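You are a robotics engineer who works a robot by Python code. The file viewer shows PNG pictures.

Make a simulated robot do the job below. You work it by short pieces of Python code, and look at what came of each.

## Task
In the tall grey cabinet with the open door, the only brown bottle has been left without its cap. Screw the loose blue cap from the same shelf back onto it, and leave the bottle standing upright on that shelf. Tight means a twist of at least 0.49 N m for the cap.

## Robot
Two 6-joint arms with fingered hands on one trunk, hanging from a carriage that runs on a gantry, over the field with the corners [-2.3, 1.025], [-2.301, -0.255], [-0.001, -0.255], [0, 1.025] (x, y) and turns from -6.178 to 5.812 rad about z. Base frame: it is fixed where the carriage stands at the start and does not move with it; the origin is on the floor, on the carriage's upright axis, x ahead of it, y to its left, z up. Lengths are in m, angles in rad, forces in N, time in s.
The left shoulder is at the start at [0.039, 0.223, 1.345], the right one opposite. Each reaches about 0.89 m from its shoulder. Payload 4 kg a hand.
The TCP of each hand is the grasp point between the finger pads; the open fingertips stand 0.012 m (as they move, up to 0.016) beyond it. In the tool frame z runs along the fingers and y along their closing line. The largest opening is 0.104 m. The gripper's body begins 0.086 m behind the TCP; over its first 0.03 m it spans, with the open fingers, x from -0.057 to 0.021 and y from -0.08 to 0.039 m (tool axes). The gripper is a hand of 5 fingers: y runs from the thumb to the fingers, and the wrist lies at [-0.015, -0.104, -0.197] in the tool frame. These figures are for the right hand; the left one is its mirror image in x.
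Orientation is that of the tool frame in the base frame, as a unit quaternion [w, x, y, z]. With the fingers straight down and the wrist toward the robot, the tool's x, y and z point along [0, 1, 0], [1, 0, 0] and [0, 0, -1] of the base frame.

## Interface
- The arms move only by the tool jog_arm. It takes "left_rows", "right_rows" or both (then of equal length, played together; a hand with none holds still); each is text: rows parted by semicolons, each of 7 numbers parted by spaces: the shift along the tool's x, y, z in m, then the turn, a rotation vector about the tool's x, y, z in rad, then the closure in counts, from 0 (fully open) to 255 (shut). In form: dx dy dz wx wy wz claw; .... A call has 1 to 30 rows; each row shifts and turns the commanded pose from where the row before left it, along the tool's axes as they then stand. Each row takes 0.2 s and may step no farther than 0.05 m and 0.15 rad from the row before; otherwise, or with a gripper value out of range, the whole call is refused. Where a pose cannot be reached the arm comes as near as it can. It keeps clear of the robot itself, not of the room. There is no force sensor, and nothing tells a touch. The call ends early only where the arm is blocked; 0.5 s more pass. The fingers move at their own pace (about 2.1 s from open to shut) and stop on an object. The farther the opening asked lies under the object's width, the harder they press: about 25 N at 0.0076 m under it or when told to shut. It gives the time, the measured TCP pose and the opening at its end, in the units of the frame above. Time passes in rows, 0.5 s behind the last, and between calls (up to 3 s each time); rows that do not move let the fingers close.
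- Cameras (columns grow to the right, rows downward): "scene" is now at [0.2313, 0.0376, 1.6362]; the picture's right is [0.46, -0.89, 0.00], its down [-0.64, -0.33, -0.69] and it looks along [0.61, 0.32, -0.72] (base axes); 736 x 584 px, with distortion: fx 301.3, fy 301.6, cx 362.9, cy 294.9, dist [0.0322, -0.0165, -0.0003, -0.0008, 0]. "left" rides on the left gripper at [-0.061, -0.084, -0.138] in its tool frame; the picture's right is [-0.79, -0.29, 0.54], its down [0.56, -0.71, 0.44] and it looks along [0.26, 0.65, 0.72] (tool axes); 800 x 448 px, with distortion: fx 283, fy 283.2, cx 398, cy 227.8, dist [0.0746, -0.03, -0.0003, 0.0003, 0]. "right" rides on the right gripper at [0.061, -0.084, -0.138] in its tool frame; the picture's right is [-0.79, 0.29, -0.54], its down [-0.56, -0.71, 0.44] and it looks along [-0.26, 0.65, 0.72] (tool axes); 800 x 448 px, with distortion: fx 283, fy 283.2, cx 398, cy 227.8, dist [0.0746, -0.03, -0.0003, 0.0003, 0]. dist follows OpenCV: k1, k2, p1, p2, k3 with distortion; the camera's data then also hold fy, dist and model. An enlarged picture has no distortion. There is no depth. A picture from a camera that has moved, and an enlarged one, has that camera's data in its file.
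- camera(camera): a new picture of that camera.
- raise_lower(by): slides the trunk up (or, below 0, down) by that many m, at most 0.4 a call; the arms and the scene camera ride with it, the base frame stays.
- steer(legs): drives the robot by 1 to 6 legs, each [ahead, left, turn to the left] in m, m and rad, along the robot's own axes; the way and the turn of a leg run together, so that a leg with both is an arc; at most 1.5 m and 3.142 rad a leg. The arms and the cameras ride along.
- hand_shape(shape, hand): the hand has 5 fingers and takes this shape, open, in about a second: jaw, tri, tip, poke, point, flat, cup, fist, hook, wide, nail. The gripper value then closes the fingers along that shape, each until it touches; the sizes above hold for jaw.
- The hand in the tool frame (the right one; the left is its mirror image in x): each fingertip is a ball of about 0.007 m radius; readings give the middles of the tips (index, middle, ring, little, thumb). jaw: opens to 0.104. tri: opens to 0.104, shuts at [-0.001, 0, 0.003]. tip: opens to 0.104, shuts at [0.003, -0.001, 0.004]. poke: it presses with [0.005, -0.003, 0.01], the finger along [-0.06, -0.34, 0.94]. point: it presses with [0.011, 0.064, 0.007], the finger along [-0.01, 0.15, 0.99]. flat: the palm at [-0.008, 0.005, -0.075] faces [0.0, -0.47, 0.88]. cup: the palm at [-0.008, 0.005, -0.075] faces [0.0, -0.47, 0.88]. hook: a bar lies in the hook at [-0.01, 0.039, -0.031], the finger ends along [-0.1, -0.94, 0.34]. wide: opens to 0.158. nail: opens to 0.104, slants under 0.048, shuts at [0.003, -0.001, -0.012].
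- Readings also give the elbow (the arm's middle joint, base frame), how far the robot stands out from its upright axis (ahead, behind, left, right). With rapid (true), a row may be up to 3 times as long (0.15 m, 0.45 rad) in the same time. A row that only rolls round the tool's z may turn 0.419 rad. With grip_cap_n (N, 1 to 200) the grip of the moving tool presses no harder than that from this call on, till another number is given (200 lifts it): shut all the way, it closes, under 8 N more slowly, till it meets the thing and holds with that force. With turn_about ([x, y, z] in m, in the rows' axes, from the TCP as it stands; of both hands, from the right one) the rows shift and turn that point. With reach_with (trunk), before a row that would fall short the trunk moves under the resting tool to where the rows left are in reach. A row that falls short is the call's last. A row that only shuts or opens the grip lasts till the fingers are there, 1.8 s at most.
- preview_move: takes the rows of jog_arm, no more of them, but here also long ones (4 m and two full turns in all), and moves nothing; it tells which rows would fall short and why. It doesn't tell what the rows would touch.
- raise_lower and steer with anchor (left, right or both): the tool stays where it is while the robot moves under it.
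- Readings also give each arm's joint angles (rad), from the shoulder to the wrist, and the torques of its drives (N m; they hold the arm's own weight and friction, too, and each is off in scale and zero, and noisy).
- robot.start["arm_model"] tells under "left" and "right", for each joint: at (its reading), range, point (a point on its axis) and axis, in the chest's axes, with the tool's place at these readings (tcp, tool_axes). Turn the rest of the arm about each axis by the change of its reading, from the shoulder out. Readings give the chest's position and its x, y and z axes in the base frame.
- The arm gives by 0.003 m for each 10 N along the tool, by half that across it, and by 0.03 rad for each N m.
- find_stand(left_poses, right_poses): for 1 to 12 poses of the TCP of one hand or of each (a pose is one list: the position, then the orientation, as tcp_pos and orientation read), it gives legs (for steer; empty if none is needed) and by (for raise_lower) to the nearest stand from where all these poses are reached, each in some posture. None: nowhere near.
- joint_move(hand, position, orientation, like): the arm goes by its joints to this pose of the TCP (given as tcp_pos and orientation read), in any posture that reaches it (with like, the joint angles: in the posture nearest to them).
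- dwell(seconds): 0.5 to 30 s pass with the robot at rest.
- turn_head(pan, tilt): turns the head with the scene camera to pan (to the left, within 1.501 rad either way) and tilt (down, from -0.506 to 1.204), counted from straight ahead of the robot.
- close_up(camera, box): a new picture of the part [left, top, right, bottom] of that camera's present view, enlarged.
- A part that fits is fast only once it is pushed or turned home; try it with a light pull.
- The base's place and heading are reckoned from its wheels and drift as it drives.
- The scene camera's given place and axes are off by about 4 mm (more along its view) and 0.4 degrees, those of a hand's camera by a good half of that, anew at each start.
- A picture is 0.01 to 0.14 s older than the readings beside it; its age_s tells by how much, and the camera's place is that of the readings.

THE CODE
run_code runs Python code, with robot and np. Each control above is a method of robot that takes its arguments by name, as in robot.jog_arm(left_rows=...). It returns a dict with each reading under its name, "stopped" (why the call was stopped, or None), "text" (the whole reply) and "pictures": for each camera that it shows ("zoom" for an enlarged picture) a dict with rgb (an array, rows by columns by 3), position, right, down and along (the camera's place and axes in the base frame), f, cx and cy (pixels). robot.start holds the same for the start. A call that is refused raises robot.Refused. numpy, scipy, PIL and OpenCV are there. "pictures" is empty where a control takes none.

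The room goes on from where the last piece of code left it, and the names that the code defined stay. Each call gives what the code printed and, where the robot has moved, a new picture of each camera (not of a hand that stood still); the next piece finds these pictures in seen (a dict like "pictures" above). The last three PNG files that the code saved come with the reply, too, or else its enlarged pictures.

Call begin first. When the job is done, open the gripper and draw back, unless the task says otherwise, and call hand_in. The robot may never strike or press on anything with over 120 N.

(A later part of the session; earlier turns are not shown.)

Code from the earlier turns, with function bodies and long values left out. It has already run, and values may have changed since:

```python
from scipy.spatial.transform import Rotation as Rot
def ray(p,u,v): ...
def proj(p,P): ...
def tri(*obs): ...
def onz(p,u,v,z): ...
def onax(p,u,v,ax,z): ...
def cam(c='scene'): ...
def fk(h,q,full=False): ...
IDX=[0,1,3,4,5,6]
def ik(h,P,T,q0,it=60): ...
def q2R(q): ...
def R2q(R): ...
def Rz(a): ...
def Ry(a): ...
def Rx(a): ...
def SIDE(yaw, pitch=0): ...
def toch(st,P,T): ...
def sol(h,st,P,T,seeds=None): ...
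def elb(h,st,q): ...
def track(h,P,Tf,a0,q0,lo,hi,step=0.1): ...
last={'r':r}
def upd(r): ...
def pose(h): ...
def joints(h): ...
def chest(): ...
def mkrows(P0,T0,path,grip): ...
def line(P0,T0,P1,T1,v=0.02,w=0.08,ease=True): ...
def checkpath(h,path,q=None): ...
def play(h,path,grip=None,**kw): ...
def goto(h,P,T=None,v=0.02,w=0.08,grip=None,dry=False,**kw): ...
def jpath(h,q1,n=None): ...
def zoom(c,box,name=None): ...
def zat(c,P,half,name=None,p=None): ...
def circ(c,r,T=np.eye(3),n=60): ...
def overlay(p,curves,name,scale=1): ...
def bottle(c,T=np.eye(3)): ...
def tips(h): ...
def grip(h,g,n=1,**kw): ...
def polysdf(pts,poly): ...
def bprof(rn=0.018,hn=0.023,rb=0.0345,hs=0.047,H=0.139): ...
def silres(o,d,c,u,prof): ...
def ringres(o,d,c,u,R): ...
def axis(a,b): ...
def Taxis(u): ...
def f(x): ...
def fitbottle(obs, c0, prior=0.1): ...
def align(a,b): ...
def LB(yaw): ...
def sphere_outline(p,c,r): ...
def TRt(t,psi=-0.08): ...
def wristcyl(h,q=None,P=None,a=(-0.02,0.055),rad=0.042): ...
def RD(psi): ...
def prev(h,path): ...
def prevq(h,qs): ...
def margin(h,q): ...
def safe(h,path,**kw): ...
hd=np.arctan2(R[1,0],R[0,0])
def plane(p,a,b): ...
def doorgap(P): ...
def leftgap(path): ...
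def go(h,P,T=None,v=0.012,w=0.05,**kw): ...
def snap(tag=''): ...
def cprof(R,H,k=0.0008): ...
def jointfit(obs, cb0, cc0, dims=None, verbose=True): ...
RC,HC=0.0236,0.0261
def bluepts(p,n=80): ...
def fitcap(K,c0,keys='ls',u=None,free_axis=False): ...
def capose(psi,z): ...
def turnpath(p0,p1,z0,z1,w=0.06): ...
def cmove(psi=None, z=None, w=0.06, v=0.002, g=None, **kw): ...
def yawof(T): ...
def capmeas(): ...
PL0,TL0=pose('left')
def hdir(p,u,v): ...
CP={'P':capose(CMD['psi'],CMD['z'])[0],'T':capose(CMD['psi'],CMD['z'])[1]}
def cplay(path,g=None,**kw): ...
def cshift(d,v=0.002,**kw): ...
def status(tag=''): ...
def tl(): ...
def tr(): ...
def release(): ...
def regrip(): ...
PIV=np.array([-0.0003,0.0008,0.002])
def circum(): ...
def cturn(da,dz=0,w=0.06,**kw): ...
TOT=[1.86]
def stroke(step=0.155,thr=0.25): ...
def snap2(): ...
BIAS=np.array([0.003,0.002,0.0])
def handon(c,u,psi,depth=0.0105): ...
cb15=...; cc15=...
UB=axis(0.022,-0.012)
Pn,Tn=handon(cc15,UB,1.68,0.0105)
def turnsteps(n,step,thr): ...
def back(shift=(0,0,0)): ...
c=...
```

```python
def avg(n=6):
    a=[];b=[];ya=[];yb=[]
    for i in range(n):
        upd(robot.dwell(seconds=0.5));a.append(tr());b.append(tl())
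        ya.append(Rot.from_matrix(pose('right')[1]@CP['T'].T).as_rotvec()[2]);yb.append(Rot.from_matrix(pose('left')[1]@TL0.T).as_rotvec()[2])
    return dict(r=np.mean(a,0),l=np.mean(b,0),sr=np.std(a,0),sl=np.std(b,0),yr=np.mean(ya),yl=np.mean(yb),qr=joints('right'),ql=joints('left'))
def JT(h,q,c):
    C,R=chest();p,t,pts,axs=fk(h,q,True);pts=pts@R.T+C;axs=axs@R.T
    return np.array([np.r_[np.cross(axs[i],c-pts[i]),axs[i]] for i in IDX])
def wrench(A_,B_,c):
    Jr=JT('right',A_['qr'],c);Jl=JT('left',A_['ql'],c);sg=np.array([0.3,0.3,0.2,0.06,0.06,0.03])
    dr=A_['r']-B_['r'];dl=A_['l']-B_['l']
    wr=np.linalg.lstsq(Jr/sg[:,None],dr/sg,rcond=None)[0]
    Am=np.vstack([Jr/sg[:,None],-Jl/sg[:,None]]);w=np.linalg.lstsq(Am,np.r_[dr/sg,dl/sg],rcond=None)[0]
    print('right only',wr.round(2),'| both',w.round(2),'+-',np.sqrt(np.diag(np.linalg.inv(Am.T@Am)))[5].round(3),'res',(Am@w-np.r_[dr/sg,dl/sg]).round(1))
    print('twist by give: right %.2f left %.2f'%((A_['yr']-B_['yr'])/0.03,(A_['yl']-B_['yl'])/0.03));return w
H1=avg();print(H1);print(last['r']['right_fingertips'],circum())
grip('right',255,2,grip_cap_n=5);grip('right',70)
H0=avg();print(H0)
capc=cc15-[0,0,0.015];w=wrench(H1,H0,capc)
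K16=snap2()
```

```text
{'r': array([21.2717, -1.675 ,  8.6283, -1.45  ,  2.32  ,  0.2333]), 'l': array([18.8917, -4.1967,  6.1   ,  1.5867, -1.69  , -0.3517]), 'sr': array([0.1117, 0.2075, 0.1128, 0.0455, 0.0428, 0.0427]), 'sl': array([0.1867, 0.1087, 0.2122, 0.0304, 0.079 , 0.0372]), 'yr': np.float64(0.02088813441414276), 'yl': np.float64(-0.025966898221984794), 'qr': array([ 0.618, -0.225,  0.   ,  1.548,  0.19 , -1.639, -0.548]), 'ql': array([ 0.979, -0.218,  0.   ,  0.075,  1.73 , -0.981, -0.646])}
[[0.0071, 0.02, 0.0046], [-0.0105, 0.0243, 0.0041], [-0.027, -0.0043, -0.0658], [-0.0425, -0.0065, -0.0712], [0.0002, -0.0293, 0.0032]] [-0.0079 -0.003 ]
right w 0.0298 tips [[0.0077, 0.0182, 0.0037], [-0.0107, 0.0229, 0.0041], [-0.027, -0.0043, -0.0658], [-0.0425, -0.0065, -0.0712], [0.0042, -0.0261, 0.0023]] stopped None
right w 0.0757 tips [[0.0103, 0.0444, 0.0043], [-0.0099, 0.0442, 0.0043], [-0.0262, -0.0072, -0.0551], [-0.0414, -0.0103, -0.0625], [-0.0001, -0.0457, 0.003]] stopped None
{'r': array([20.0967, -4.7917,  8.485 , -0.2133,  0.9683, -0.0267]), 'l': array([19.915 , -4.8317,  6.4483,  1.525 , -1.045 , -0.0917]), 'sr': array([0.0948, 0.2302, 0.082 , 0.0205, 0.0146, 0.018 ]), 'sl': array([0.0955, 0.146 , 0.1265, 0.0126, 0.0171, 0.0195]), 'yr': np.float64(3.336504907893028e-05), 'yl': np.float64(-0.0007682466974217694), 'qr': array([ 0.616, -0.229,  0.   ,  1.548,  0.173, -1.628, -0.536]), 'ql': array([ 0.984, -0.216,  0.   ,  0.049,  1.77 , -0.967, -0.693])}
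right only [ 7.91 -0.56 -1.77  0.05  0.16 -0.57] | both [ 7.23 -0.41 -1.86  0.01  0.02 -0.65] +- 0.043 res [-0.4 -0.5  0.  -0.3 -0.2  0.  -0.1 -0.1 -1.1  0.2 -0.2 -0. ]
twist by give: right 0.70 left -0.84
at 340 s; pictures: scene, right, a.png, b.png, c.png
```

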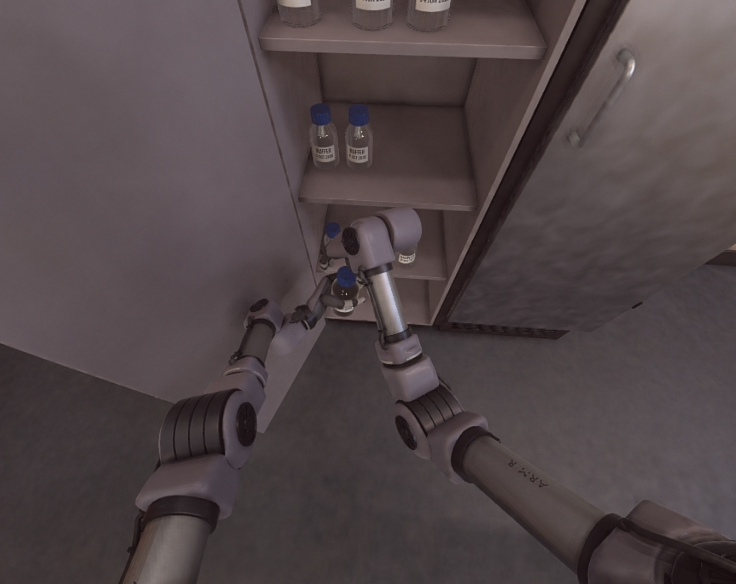

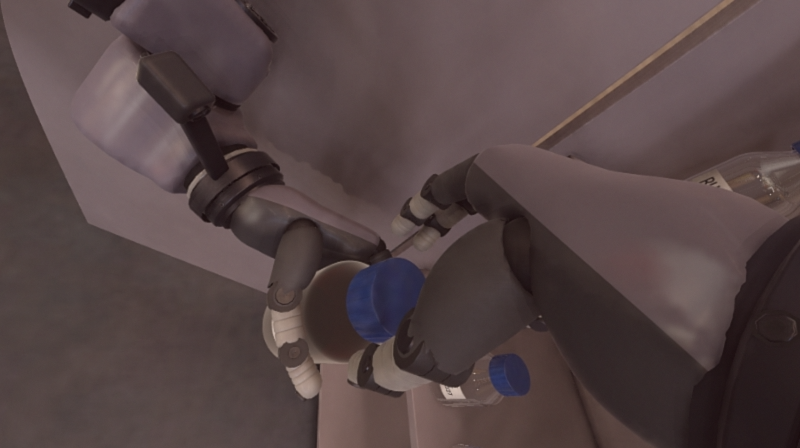

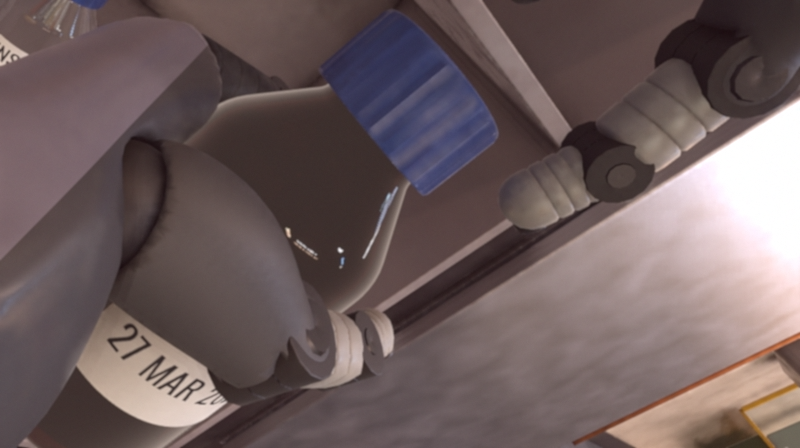

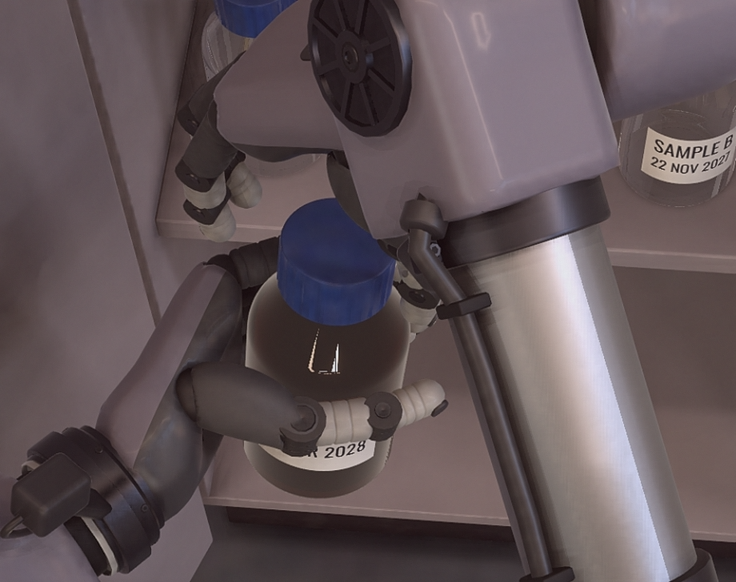

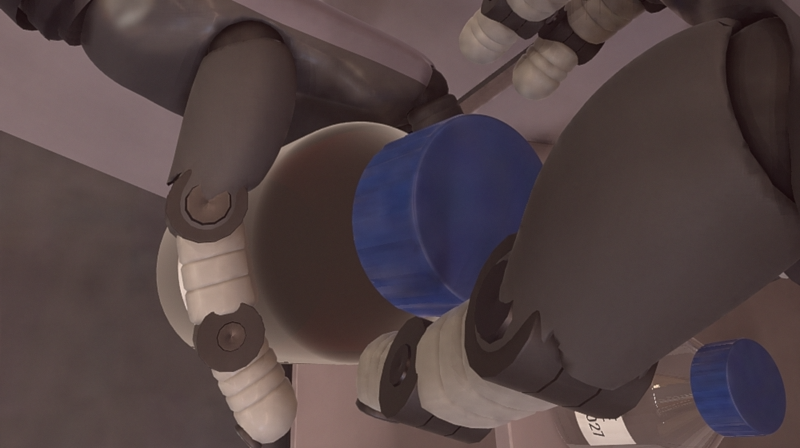

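```python
oL=dict(bs=[(310,87),(270,92),(225,101),(190,137),(406,190),(396,230),(382,275),(358,303),(215,412),(175,445),(25,435),(60,385)],
 cs=[(320,68),(355,37),(393,9),(430,35),(470,80),(492,115),(498,135),(465,162),(424,196),(335,92)],cb=[(360,122),(390,158)])
oS=dict(ct=[(278,243),(295,211),(335,198),(394,250),(373,275),(333,286),(296,275)],cs=[(276,280),(295,313),(335,326),(372,315),(391,285)],
 bs=[(245,340),(255,295),(245,380),(402,300),(410,335),(405,380),(394,445),(372,483),(320,498),(270,486),(246,455)])
oR=dict(cs=[(352,220),(362,178),(395,143),(440,122),(478,114),(515,127),(540,158),(360,268),(385,300),(420,316)],ct=[(411,200),(425,150),(420,250),(455,292)],
 bs=[(156,275),(162,238),(168,318),(190,347),(310,364),(360,121),(315,130),(290,146)])
cb16,ub16,cc16,uc16,x16=jointfit([(K16['l'],oL,0.15),(K16['s'],oS,0.06),(K16['r'],oR,0.15)],cb15,cc15,dims=(RC,HC),verbose=False)
print('cap top above mouth',(cc16-cb16)@ub16)
PL,TLl=K16['PL'];print('mouth in left tool',TLl.T@(cb16-PL),TLl.T@ub16)
for i,(k,n) in enumerate((('l','a'),('s','b'),('r','c'))):
    off=x16[12+3*i:15+3*i]
    overlay(K16[k],bottle(cb16-off,Taxis(ub16))+[circ(cc16-off,RC,Taxis(uc16)),circ(cc16-off-uc16*HC,RC,Taxis(uc16))],n+'.png')
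P,T=K16['PR'];print('cap rel tcp',T.T@(cc16+BIAS-P),'P-CP',P-CP['P'],last['r']['left_fingertips'])
for psi in(1.5,1.4,1.2,0.8):
    Pn,Tn=handon(cc16,ub16,psi,0.0105);C,R=chest();q,e=ik('right',R.T@(Pn-C),R.T@Tn,joints('right'));print(psi,Pn,q,round(margin('right',q),3))
w=wrench(H1,H0,cc16+BIAS-0.013*ub16);print('twist about axis',w[3:]@ub16)
```

```text
mouth [0.5071 0.1967 0.7213] axis [ 0.1363 -0.0931  0.9863] | cap top [0.5078 0.1959 0.7249] axis [ 0.1142 -0.0903  0.9894] R,H [0.0236 0.0261] offs [-0.001   0.001   0.0021  0.0008  0.0062 -0.0014 -0.004  -0.0013  0.0009] rms 1.13
cap bottom rel mouth [-0.0023  0.0016 -0.0222]
cap top above mouth 0.003702549294372565
mouth in left tool [-0.0643  0.0046 -0.0335] [-0.988   0.1509  0.0337]
cap rel tcp [-0.0059 -0.0026 -0.0043] P-CP [0.0022 0.0003 0.0054] [[-0.0086, 0.0259, 0.0031], [0.0095, 0.0123, 0.0041], [0.0266, 0.016, 0.0001], [0.0484, 0.0261, -0.0134], [0.0003, -0.0333, 0.0028]]
1.5 [0.509  0.1998 0.7146] [ 0.8807 -0.0334  0.      1.0711  0.8032 -1.8463 -1.169 ] 0.161
1.4 [0.5091 0.1999 0.7146] [ 0.84   -0.036   0.      1.1483  0.78   -1.8179 -1.0693] 0.189
1.2 [0.5093 0.1999 0.7146] [ 0.7692 -0.0498  0.      1.2789  0.7062 -1.7611 -0.8813] 0.246
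0.8 [0.5097 0.1998 0.7146] [ 0.664  -0.1142  0.      1.4587  0.4645 -1.6644 -0.5405] 0.182
right only [ 7.91 -0.56 -1.77  0.05  0.16 -0.57] | both [ 7.23 -0.41 -1.86  0.01  0.03 -0.64] +- 0.044 res [-0.4 -0.5  0.  -0.3 -0.2  0.  -0.1 -0.1 -1.1  0.2 -0.2 -0. ]
twist by give: right 0.70 left -0.84
twist about axis -0.6361787308863163
at 340 s; pictures: a.png, b.png, c.png
```

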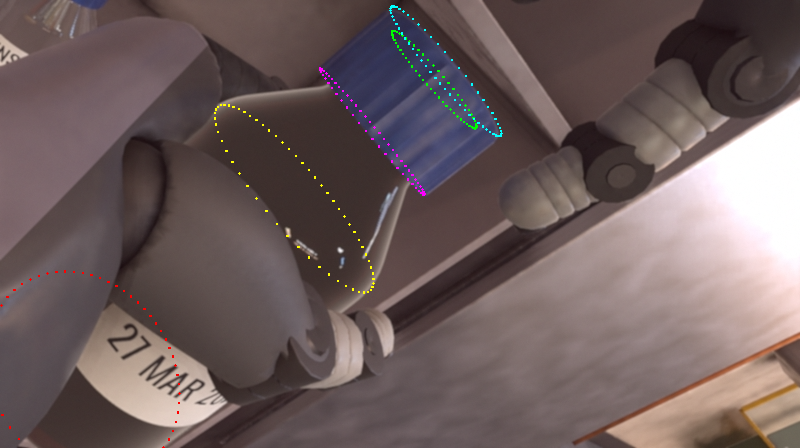

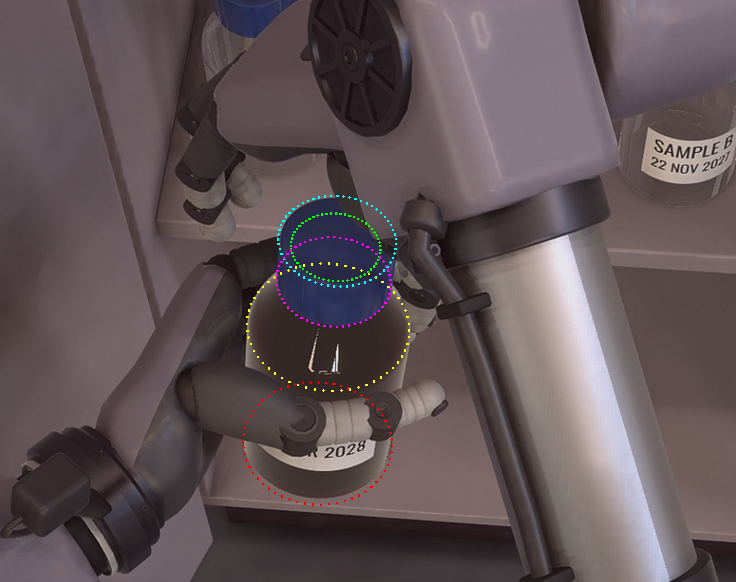

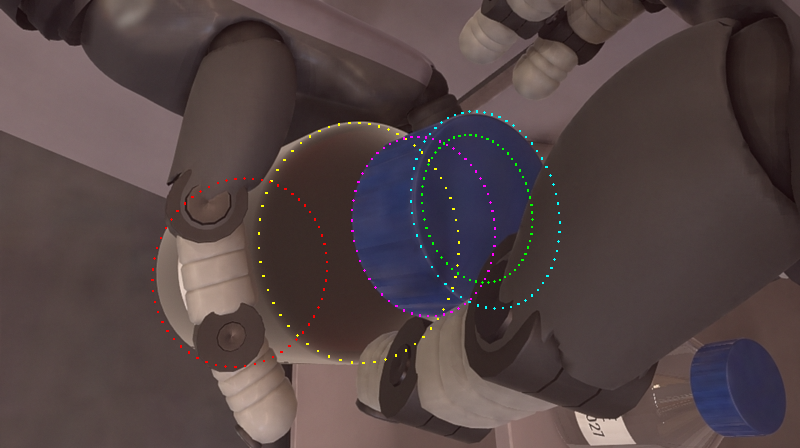

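```python
CP['P'],CP['T']=pose('right')
UB=axis(0.12,-0.09);PIV[:]=[0,-0.001,0.002]
Pn,Tn=handon(cc16,UB,1.3,0.009)
path=line(CP['P'],CP['T'],Pn,Tn,0.002,0.06,ease=False);print(prev('right',path))
cplay(path);status('aligned')
Zy=zoom('right',[230,210,500,400],'a.png')
G0=avg(4)
regrip();c=circum();print('centre',c);PIV[:2]=0.5*PIV[:2]+0.5*c;status('gripped')
Zx=zoom('left',[360,110,640,300],'b.png');Zy=zoom('right',[230,210,500,400],'c.png')
```

```text
every row is in reach
aligned psi 1.29 z 0.7161 Rerr [-0.1  0.4  0.6] [ 0.002 -0.001 -0.001] L [-2.   0.4 -0.7] [-0.001  0.003 -0.001] w 0.0756 0.0367
     tR [22.92, -2.79, 8.76, 0.11, 0.67, -0.04] tL [19.79, -4.57, 6.72, 1.47, -1.09, -0.07]
right w 0.0536 tips [[0.0092, 0.0331, 0.0037], [-0.0106, 0.033, 0.0039], [-0.0262, -0.0072, -0.0551], [-0.0414, -0.0103, -0.0625], [0.0002, -0.0349, 0.0025]] stopped None
right w 0.0392 tips [[0.0086, 0.0243, 0.0039], [-0.0093, 0.0246, 0.0034], [-0.0259, -0.0074, -0.0597], [-0.0418, -0.0105, -0.0664], [0.0001, -0.0307, 0.0029]] stopped None
right w 0.0339 tips [[0.0085, 0.0228, 0.0033], [-0.0093, 0.0246, 0.0034], [-0.0273, -0.0051, -0.0647], [-0.0428, -0.0068, -0.0695], [-0.0006, -0.0298, 0.0023]] stopped None
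centre [-0.003  -0.0023]
gripped psi 1.29 z 0.7161 Rerr [-0.  -0.   0.5] [ 0.002  0.001 -0.001] L [-2.   1.  -0.7] [-0.002  0.004  0.002] w 0.0339 0.0367
     tR [23.0, -2.74, 9.03, 0.15, 0.84, -0.06] tL [20.05, -5.51, 6.11, 1.41, -1.05, -0.12]
at 349 s; pictures: scene, right, a.png, b.png, c.png
```

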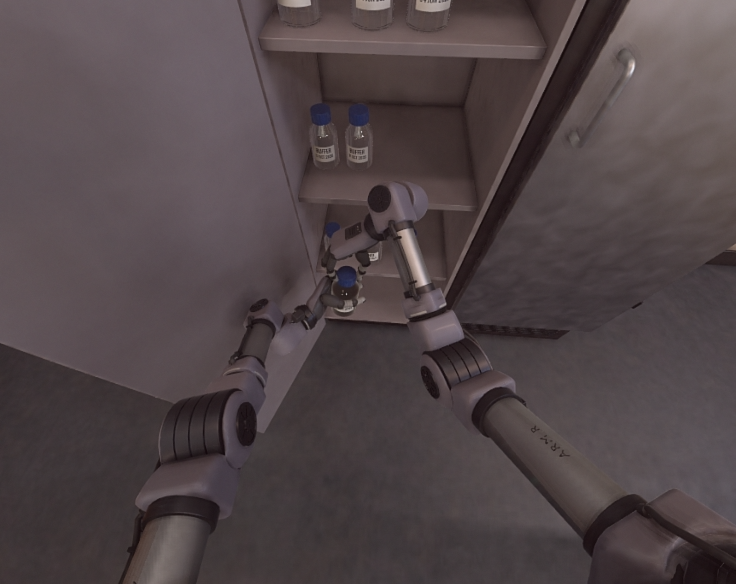

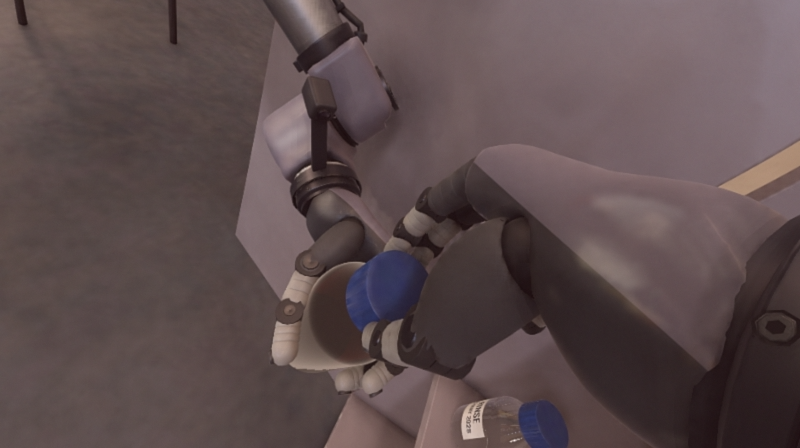

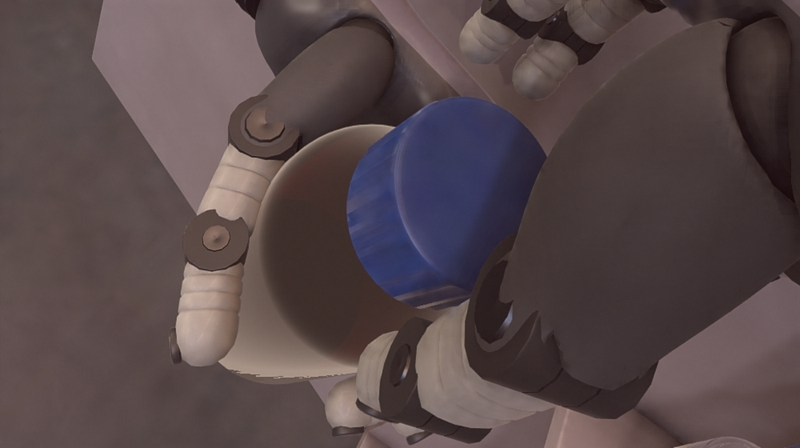

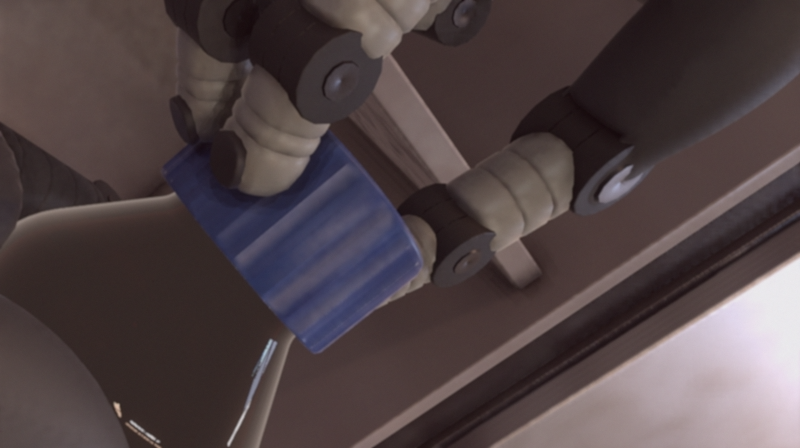

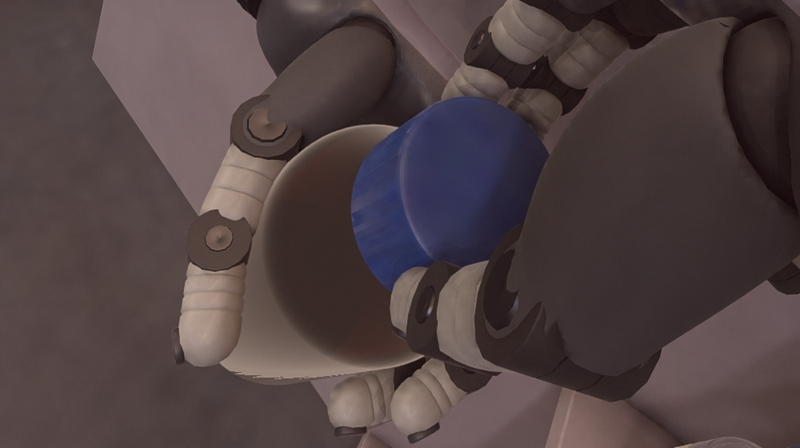

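```python
Zs0=zoom('left',[200,140,700,420],'a.png')
for i in range(8):
    cturn(-0.06,0,w=0.03)
    P,T=pose('right');PL,TL_=pose('left');yr=Rot.from_matrix(T@CP['T'].T).as_rotvec()@UB;yl=Rot.from_matrix(TL_@TL0.T).as_rotvec()@UB
    print('%.2f'%(0.06*(i+1)),'lagR %.3f L %.3f'%(yr,yl),tr(),tl(),last['r']['right_gripper_width'],last['r']['left_gripper_width'],circum())
    if yl<-0.030: break
H1=avg(5);Zs1=zoom('left',[200,140,700,420],'b.png');Zy=zoom('right',[230,210,500,400],'c.png')
print(H1['r'],H1['l'],H1['yr'],H1['yl'])
```

```text
0.06 lagR 0.002 L -0.006 [22.84 -1.84  8.36 -0.17  1.07 -0.06] [19.63 -4.89  6.77  1.54 -1.53 -0.14] 0.0333 0.0367 [-0.0031 -0.0026]
0.12 lagR 0.008 L -0.012 [22.29 -0.97  8.33 -0.56  1.44  0.02] [19.83 -4.79  6.79  1.58 -1.66 -0.21] 0.0325 0.0364 [-0.0041 -0.0024]
0.18 lagR 0.011 L -0.018 [21.68 -0.26  8.75 -0.74  1.81  0.25] [19.6  -4.73  6.87  1.64 -1.61 -0.28] 0.0325 0.0361 [-0.0041 -0.0024]
0.24 lagR 0.024 L -0.027 [21.89 -1.1   8.13 -1.02  1.72  0.32] [19.57 -4.79  6.75  1.72 -1.26 -0.31] 0.0321 0.0361 [-0.0041 -0.0024]
0.30 lagR 0.026 L -0.030 [21.64 -0.16  8.59 -1.24  1.89  0.37] [19.55 -4.08  6.66  1.69 -1.38 -0.35] 0.0322 0.036 [-0.0024 -0.0022]
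[21.826 -0.56   8.51  -1.178  1.86   0.45 ] [19.798 -4.04   6.35   1.804 -1.162 -0.386] 0.025047598230527775 -0.029717110424132876
at 356 s; pictures: scene, right, a.png, b.png, c.png
```

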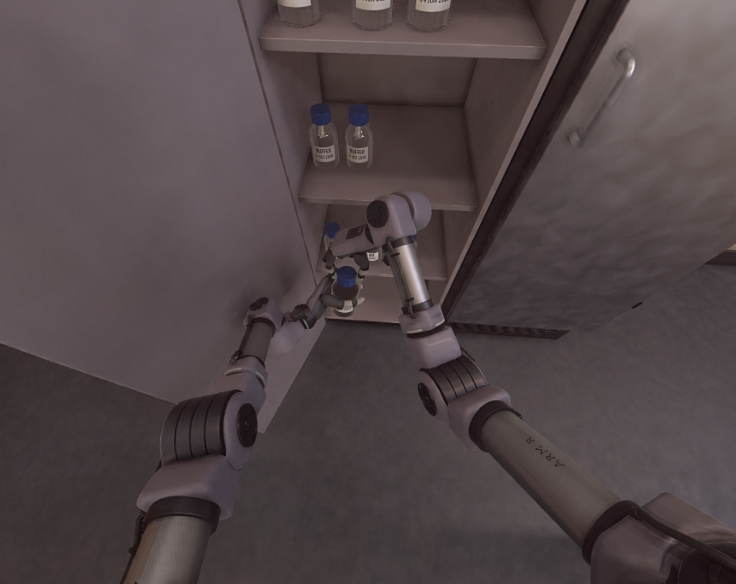

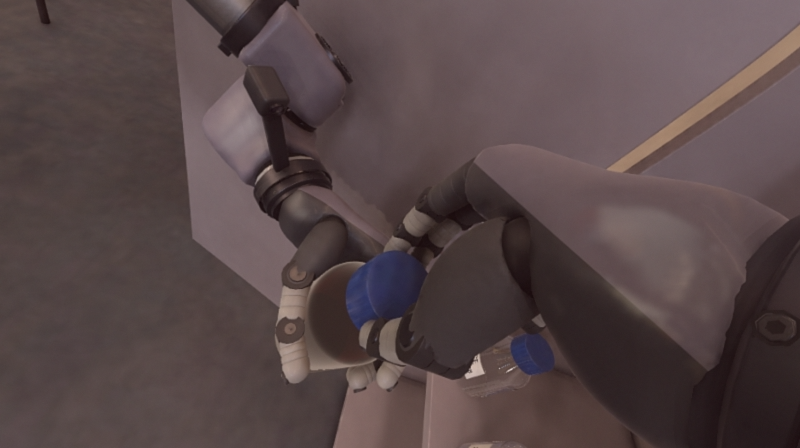

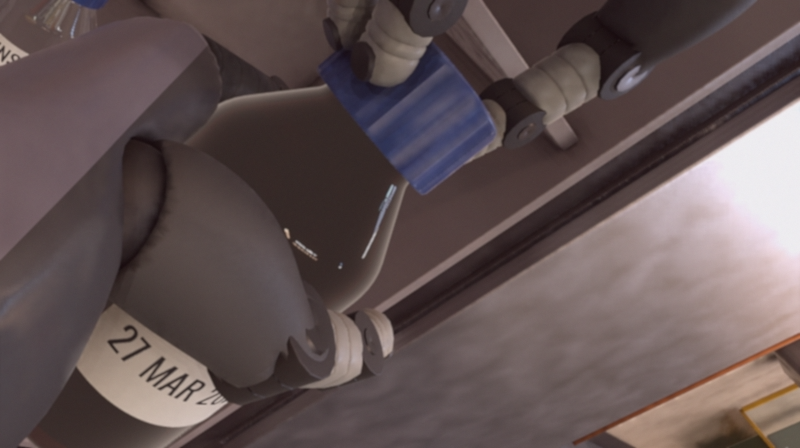

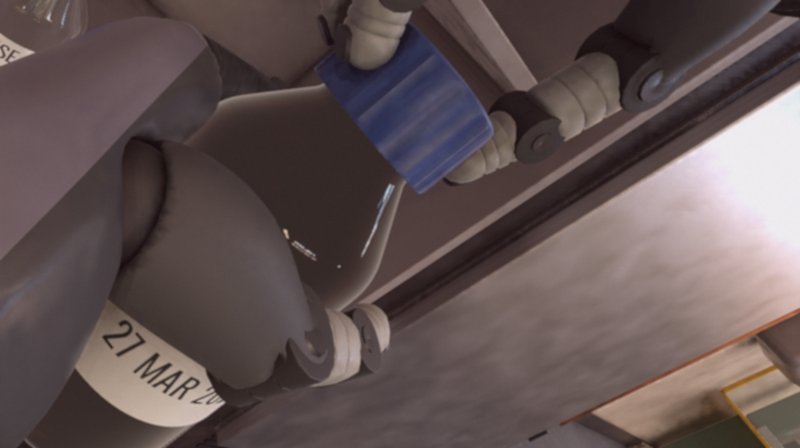

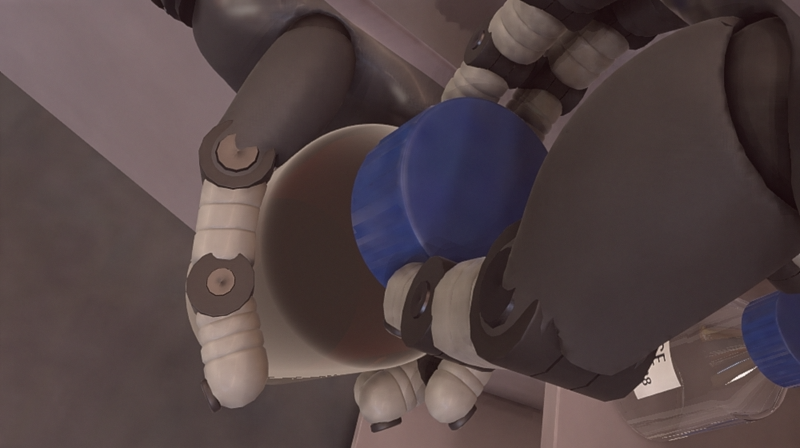

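```python
cturn(0.05,0,w=0.025)
grip('right',255,2,grip_cap_n=5);grip('right',60)
cturn(-0.05,0,w=0.05)
H0=avg(5);w=wrench(H1,H0,cc16+BIAS-0.013*ub16);print('twist about axis',w[3:]@ub16)
cshift(0.05*UB,v=0.008);upd(robot.dwell(seconds=0.5));status('clear')
K17=snap2();print(last['r']['left_fingertips'])
```

```text
right w 0.0351 tips [[0.0088, 0.0231, 0.0041], [-0.0103, 0.0251, 0.0035], [-0.0268, -0.0046, -0.0665], [-0.0428, -0.0068, -0.0695], [0.0008, -0.0313, 0.0029]] stopped None
right w 0.081 tips [[0.0094, 0.0471, 0.0044], [-0.0102, 0.0457, 0.0038], [-0.0258, -0.0077, -0.0551], [-0.0413, -0.0091, -0.0624], [-0.0002, -0.0478, 0.0038]] stopped None
right only [ 4.02 -0.03 -1.86 -0.18 -0.06 -0.92] | both [ 4.69 -0.18 -1.88 -0.14  0.08 -0.85] +- 0.039 res [ 0.2  0.6 -0.3  0.1 -0.   0.2  0.  -0.3  0.5 -0.6 -0.1  0.4]
twist by give: right 0.90 left -1.00
twist about axis -0.8615663456935766
clear psi 1.00 z 0.7655 Rerr [ 1.2 -0.4 -0.9] [-0.001  0.001 -0.002] L [-2.   0.7 -0.7] [-0.     0.004  0.   ] w 0.0809 0.0364
     tR [21.97, -2.55, 8.46, 0.06, 0.87, -0.06] tL [19.82, -4.83, 6.49, 1.54, -1.06, -0.06]
[[-0.0082, 0.0247, 0.0025], [0.01, 0.0136, 0.0044], [0.0271, 0.0162, -0.0004], [0.0486, 0.0259, -0.013], [-0.0003, -0.0329, 0.003]]
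at 365 s; pictures: scene, right, a.png, b.png, c.png
```

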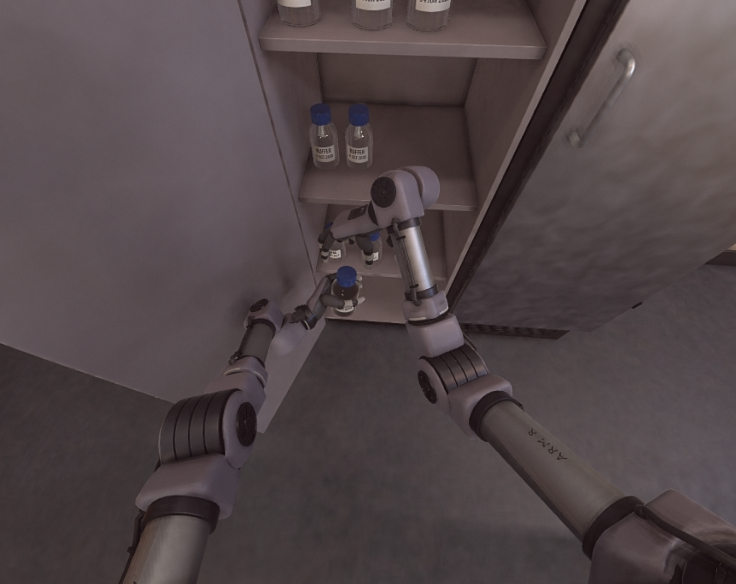

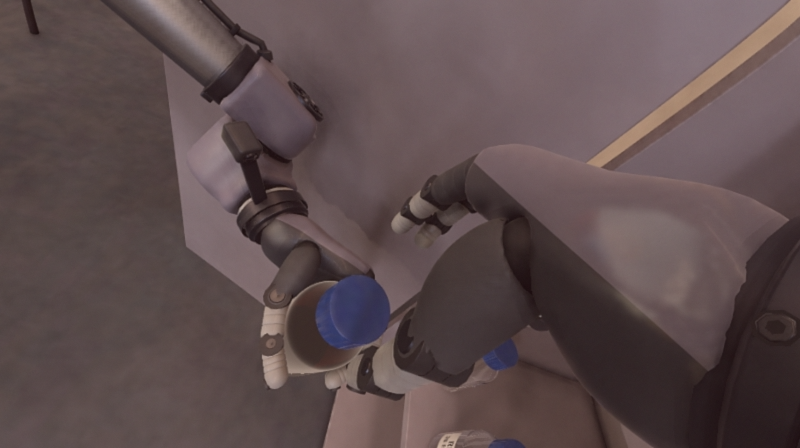

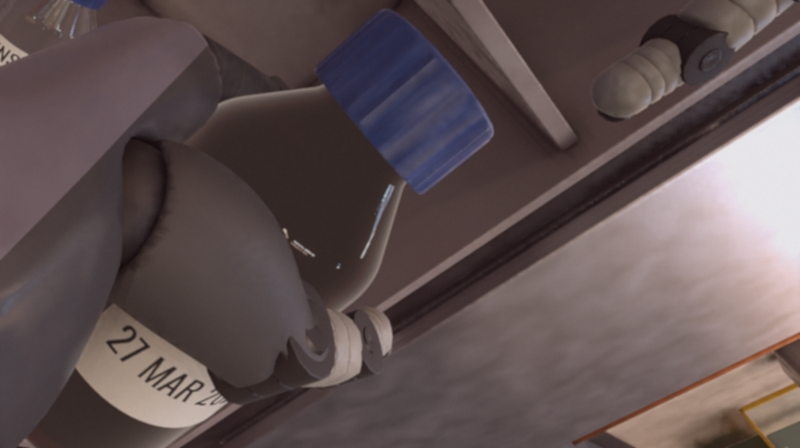

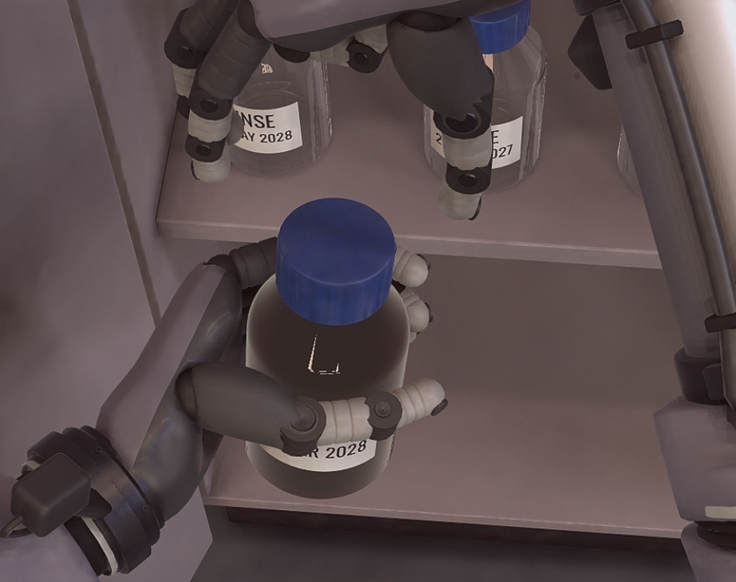

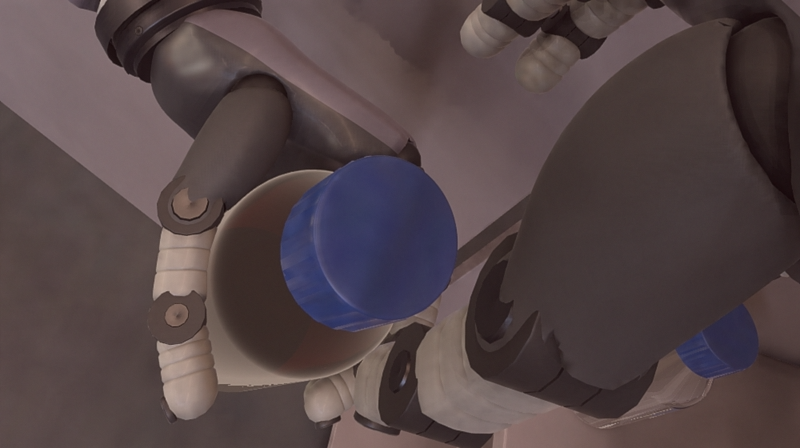

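```python
oL=dict(bs=[(310,87),(270,92),(225,100),(190,137),(403,190),(394,230),(380,275),(357,303),(215,412),(175,445),(25,435),(60,385)],
 cs=[(316,69),(350,38),(389,9),(426,34),(466,78),(488,113),(494,134),(461,161),(420,194),(331,92)],cb=[(357,122),(387,157)])
oS=dict(ct=[(278,242),(296,209),(337,198),(378,210),(396,243),(376,275),(336,286),(296,274)],cs=[(276,280),(295,312),(335,325),(373,314),(392,285)],
 bs=[(245,340),(255,295),(245,380),(402,300),(410,335),(405,380),(394,445),(372,483),(320,498),(270,486),(246,455)])
oR=dict(cs=[(280,250),(288,213),(320,182),(350,162),(385,155),(425,170),(452,210),(457,250),(440,295),(400,319),(350,331),(315,320),(290,290)],ct=[(311,235),(322,192),(325,282),(360,313)],
 bs=[(310,169),(265,181),(235,207),(230,388),(300,381),(350,368),(383,340)])
cb17,ub17,cc17,uc17,x17=jointfit([(K17['l'],oL,0.15),(K17['s'],oS,0.06),(K17['r'],oR,0.15)],cb16,cc16,dims=(RC,HC),verbose=False)
PL,TLl=K17['PL'];mB=TLl.T@(cb17-PL);uB=TLl.T@(0.6*ub17+0.4*uc17);uB/=np.linalg.norm(uB);print(mB,uB,(cc17-cb17)@ub17)
C,R=chest()
r=go('right',C+R@np.array([0.58,-0.24,-0.27]),RD(0.7),v=0.015,w=0.06)
r=go('right',C+R@np.array([0.47,-0.29,-0.35]),RD(0.0),v=0.015,w=0.06,grip=0)
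r=upd(robot.steer(legs=[[0,0,-hd]]));print(r['stopped'],r['robot x, y, heading'],r['chest position'],r['left_gripper_width'])
r=upd(robot.turn_head(pan=0,tilt=0.8))
for stt in[(0,0,0,1.045),(0,-0.04,0,1.045),(0,-0.07,0,1.045)]:
    for yaw in(-1.05,-1.2):
        T=LB(yaw)
        for m in([0.757,0.062,0.909],[0.58,0.10,0.93]):
            P=np.array(m)-T@mB;qs=sol('left',stt,P,T,[[0.4,-0.2,0,1.4,1.0,-0.6,0.5]]);print(stt,yaw,P,[(q.round(2),round(margin('left',q),2)) for q in qs])
```

```text
mouth [0.5108 0.1961 0.7204] axis [ 0.1448 -0.0944  0.9849] | cap top [0.5111 0.1958 0.7237] axis [ 0.1301 -0.1019  0.9862] R,H [0.0236 0.0261] offs [ 0.0012  0.0011  0.0012  0.0044  0.0062 -0.0037 -0.0029 -0.002  -0.0006] rms 1.12
cap bottom rel mouth [-0.0031  0.0024 -0.0224]
[-0.0633  0.0079 -0.0323] [-0.9877  0.1515  0.0376] 0.0033084511875775915
right at [0.5273 0.0713 0.7746] err [-0.0001 -0.0004 -0.0006] rot [-0.002   0.0004 -0.0015] w 0.0809 q [ 0.602  0.131  0.     1.798  0.55  -1.841 -0.443] chest z 1.0453
right at [ 0.4471 -0.0197  0.6959] err [-0.001  -0.0003  0.0007] rot [ 0.     -0.      0.0008] w 0.0977 q [ 0.12   0.105  0.     2.176  0.093 -1.648  0.059] chest z 1.0453
None [-0.1042, 0.0506, -0.005] [-0.0998, 0.0493, 1.0453] 0.0363
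(0, 0, 0, 1.045) -1.05 [0.7757 0.0327 0.8465] [(array([ 0.66, -0.2 ,  0.  ,  1.21,  0.93, -0.38,  0.45]), np.float64(0.09))]
(0, 0, 0, 1.045) -1.05 [0.5987 0.0707 0.8675] [(array([ 0.15, -0.31,  0.  ,  2.03,  0.61, -0.7 ,  0.7 ]), np.float64(-0.14))]
(0, 0, 0, 1.045) -1.2 [0.7712 0.0303 0.8465] [(array([ 0.71, -0.13,  0.  ,  1.16,  1.19, -0.53,  0.28]), np.float64(0.18))]
(0, 0, 0, 1.045) -1.2 [0.5942 0.0683 0.8675] [(array([ 0.19, -0.18,  0.  ,  2.01,  0.82, -0.78,  0.69]), np.float64(-0.01))]
(0, -0.04, 0, 1.045) -1.05 [0.7757 0.0327 0.8465] [(array([ 0.65, -0.12,  0.  ,  1.25,  1.  , -0.41,  0.45]), np.float64(0.17))]
(0, -0.04, 0, 1.045) -1.05 [0.5987 0.0707 0.8675] [(array([ 0.15, -0.15,  0.  ,  2.04,  0.67, -0.67,  0.8 ]), np.float64(0.02))]
(0, -0.04, 0, 1.045) -1.2 [0.7712 0.0303 0.8465] [(array([ 0.7 , -0.05,  0.  ,  1.18,  1.27, -0.56,  0.29]), np.float64(0.26))]
(0, -0.04, 0, 1.045) -1.2 [0.5942 0.0683 0.8675] [(array([ 0.18, -0.02,  0.  ,  2.02,  0.91, -0.73,  0.76]), np.float64(0.15))]
(0, -0.07, 0, 1.045) -1.05 [0.7757 0.0327 0.8465] [(array([ 0.64, -0.06,  0.  ,  1.26,  1.06, -0.44,  0.45]), np.float64(0.23))]
(0, -0.07, 0, 1.045) -1.05 [0.5987 0.0707 0.8675] [(array([ 0.15, -0.03,  0.  ,  2.04,  0.73, -0.64,  0.87]), np.float64(0.14))]
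(0, -0.07, 0, 1.045) -1.2 [0.7712 0.0303 0.8465] [(array([ 0.7 ,  0.02,  0.  ,  1.18,  1.33, -0.58,  0.28]), np.float64(0.32))]
(0, -0.07, 0, 1.045) -1.2 [0.5942 0.0683 0.8675] [(array([ 0.18,  0.1 ,  0.  ,  2.01,  0.99, -0.68,  0.79]), np.float64(0.27))]
at 375 s; pictures: scene, right, left
```

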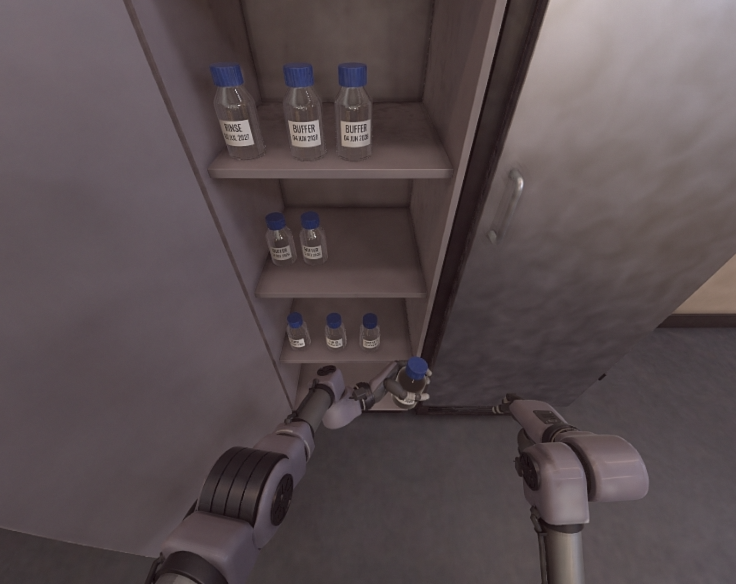

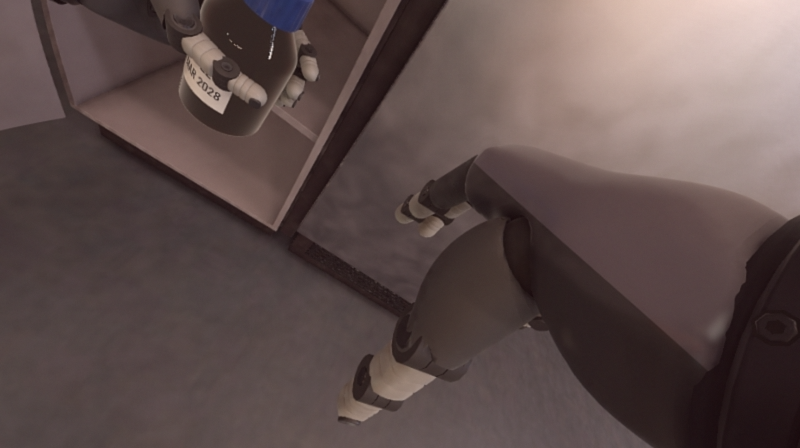

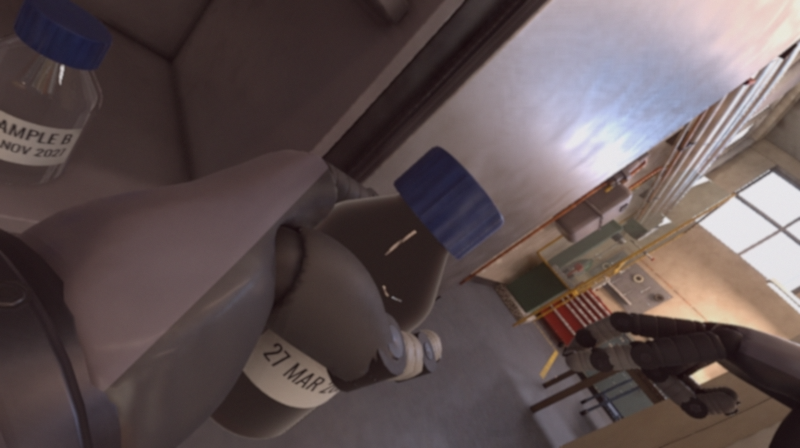

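```python
P0,T0=pose('left');print(P0,joints('left'))
Tm=LB(-1.55);Pm=np.array([0.50,0.0,0.74])
path=line(P0,T0,Pm,Tm,0.008,0.03);print(len(path),prev('left',path))
C,R=chest();qm,e=ik('left',R.T@(Pm-C),R.T@Tm,[0.4,-0.1,0,1.4,1.3,-0.9,0.1]);print(qm,e)
jp=jpath('left',qm,12);print(np.array([np.r_[p,(t@uB)] for p,t in jp]),leftgap(jp[-3:]))
```

```text
[ 0.5047 -0.0976  0.6539] [ 0.984 -0.216  0.     0.049  1.77  -0.967 -0.693]
20 left hand would fall short: row 2, 3, 4, 5, 6, 7, 8, 9, 10, 11, 12, 13, 14, 15, 16, 17, 18, 20 (row 2: joint 3 at its end (1 is at the shoulder); short by 0.005 m and 0.017 rad; another posture of the arm reaches the last pose; with reach_with the robot looks for a place from which the rows are in reach)
[ 0.318  -0.1865  0.      1.4428  1.389  -0.8748  0.0497] 2.9850562720537265e-08
[[ 0.5129 -0.0953  0.6551  0.0807 -0.1318  0.988 ]
 [ 0.519  -0.0915  0.6568  0.0751 -0.1182  0.9901]
 [ 0.5239 -0.0866  0.6596  0.0693 -0.1054  0.992 ]
 [ 0.5274 -0.0806  0.6635  0.0633 -0.0931  0.9936]
 [ 0.5295 -0.0736  0.6686  0.0572 -0.0814  0.995 ]
 [ 0.5301 -0.0656  0.675   0.0507 -0.0699  0.9963]
 [ 0.5292 -0.0566  0.6826  0.0438 -0.0585  0.9973]
 [ 0.5267 -0.0467  0.6914  0.0364 -0.0472  0.9982]
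 [ 0.5226 -0.0361  0.7016  0.0285 -0.0359  0.999 ]
 [ 0.5168 -0.0247  0.713   0.0198 -0.0242  0.9995]
 [ 0.5093 -0.0126  0.7259  0.0104 -0.0123  0.9999]
 [ 0.5    -0.      0.74    0.      0.      1.    ]] 0.28476948254978246
at 377 s; pictures: scene
```

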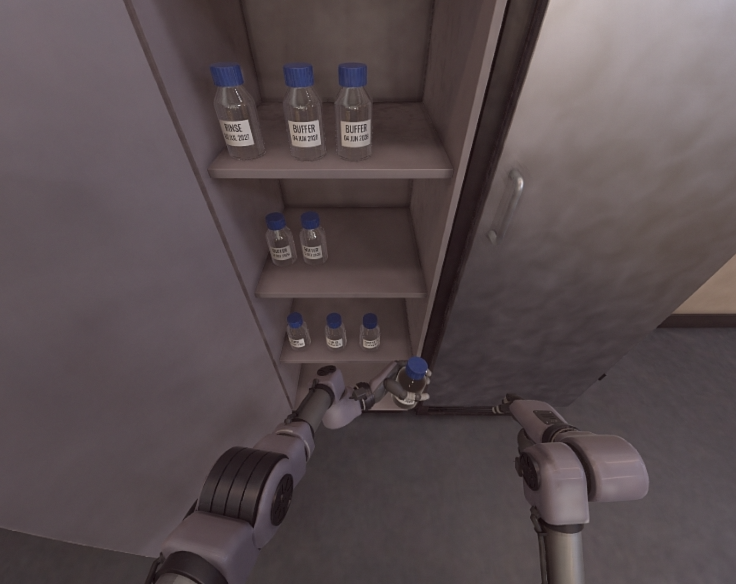

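```python
Pm=np.array([0.50,0.02,0.73]);qm,e=ik('left',R.T@(Pm-C),R.T@Tm,[0.4,-0.1,0,1.4,1.3,-0.9,0.1]);print(qm,margin('left',qm))
r=upd(robot.joint_move(hand='left',position=[float(a) for a in Pm],orientation=R2q(Tm),like=[float(a) for a in qm]))
print(r['stopped'],pose('left')[0],joints('left'),r['left_gripper_width'],r['left_fingertips'],r['chest position'])
Z=zoom('left',[200,140,700,420],'a.png')
```

```text
[ 0.317  -0.1329  0.      1.4233  1.4598 -0.8792  0.0219] 0.04483848236811666
Traceback (most recent call last):
  File "code77", line 3, in <module>
    r=upd(robot.joint_move(hand='left',position=[float(a) for a in Pm],orientation=R2q(Tm),like=[float(a) for a in qm]))
          ~~~~~~~~~~~~~~~~^^^^^^^^^^^^^^^^^^^^^^^^^^^^^^^^^^^^^^^^^^^^^^^^^^^^^^^^^^^^^^^^^^^^^^^^^^^^^^^^^^^^^^^^^^^^^
Refused: it found no way there; nothing moved
at 379 s; pictures: scene
```

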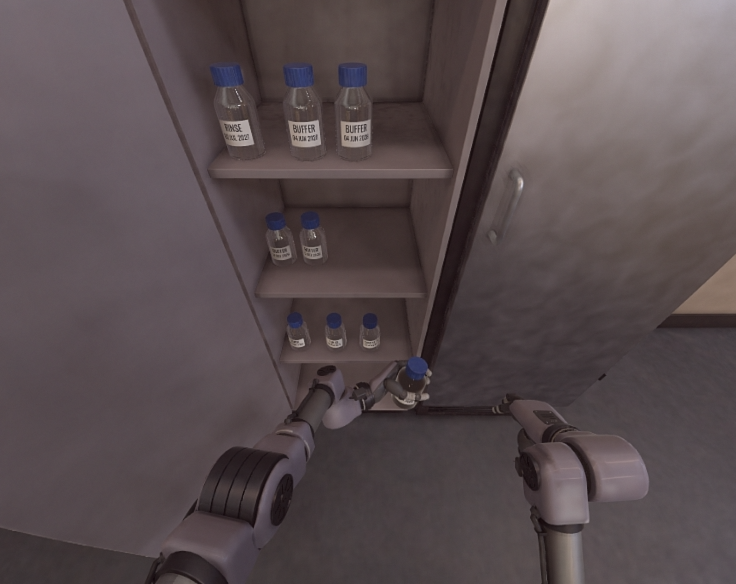

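```python
q0=joints('left')
for qt in([0.6,-0.12,0,1.0,1.55,-0.9,-0.15],[0.8,-0.15,0,0.5,1.65,-0.95,-0.45],[0.9,-0.15,0,0.3,1.7,-0.95,-0.55],[0.984,-0.1,0,0.12,1.77,-0.967,-0.693]):
    for n in(4,14):
        jp=jpath('left',qt,n);print(qt,n,jp[-1][0],prev('left',jp)[:260])
```

```text
[0.6, -0.12, 0, 1.0, 1.55, -0.9, -0.15] 4 [0.5627 0.0005 0.7263] left hand would fall short: row 4 (row 4: joint 3 at its end (1 is at the shoulder); short by 0.039 m and 0.052 rad; another posture of the arm reaches the last pose; with reach_with the robot looks for a place from which the rows are in reach)
[0.6, -0.12, 0, 1.0, 1.55, -0.9, -0.15] 14 [0.5627 0.0005 0.7263] every row is in reach
[0.8, -0.15, 0, 0.5, 1.65, -0.95, -0.45] 4 [ 0.55   -0.0433  0.6703] every row is in reach
[0.8, -0.15, 0, 0.5, 1.65, -0.95, -0.45] 14 [ 0.55   -0.0433  0.6703] every row is in reach
[0.9, -0.15, 0, 0.3, 1.7, -0.95, -0.55] 4 [ 0.5498 -0.0481  0.6655] every row is in reach
[0.9, -0.15, 0, 0.3, 1.7, -0.95, -0.55] 14 [ 0.5498 -0.0481  0.6655] every row is in reach
[0.984, -0.1, 0, 0.12, 1.77, -0.967, -0.693] 4 [ 0.555  -0.0163  0.6565] every row is in reach
[0.984, -0.1, 0, 0.12, 1.77, -0.967, -0.693] 14 [ 0.555  -0.0163  0.6565] every row is in reach
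at 382 s; pictures: scene
```

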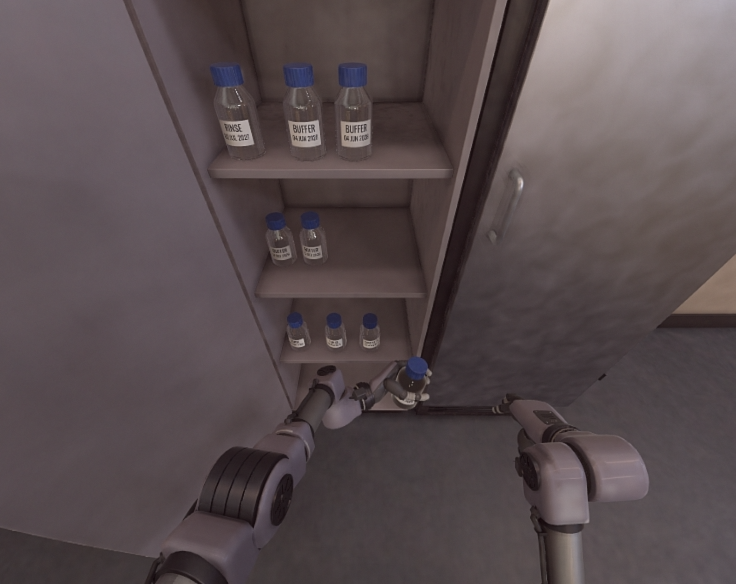

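```python
jp=jpath('left',[0.6,-0.12,0,1.0,1.55,-0.9,-0.15],14)
r=safe('left',jp);print(r['left_gripper_width'],r['left_fingertips'])
```

```text
NOT RUN (array([ 2.9671, -0.4014,  0.    ,  0.0349,  1.7379, -1.8199, -3.002 ]), np.float64(0.0), np.float64(1.202), np.float64(2.2)) every row is in reach
Traceback (most recent call last):
  File "code79", line 3, in <module>
    r=safe('left',jp);print(r['left_gripper_width'],r['left_fingertips'])
                            ~^^^^^^^^^^^^^^^^^^^^^^
TypeError: 'NoneType' object is not subscriptable
at 384 s; pictures: scene
```

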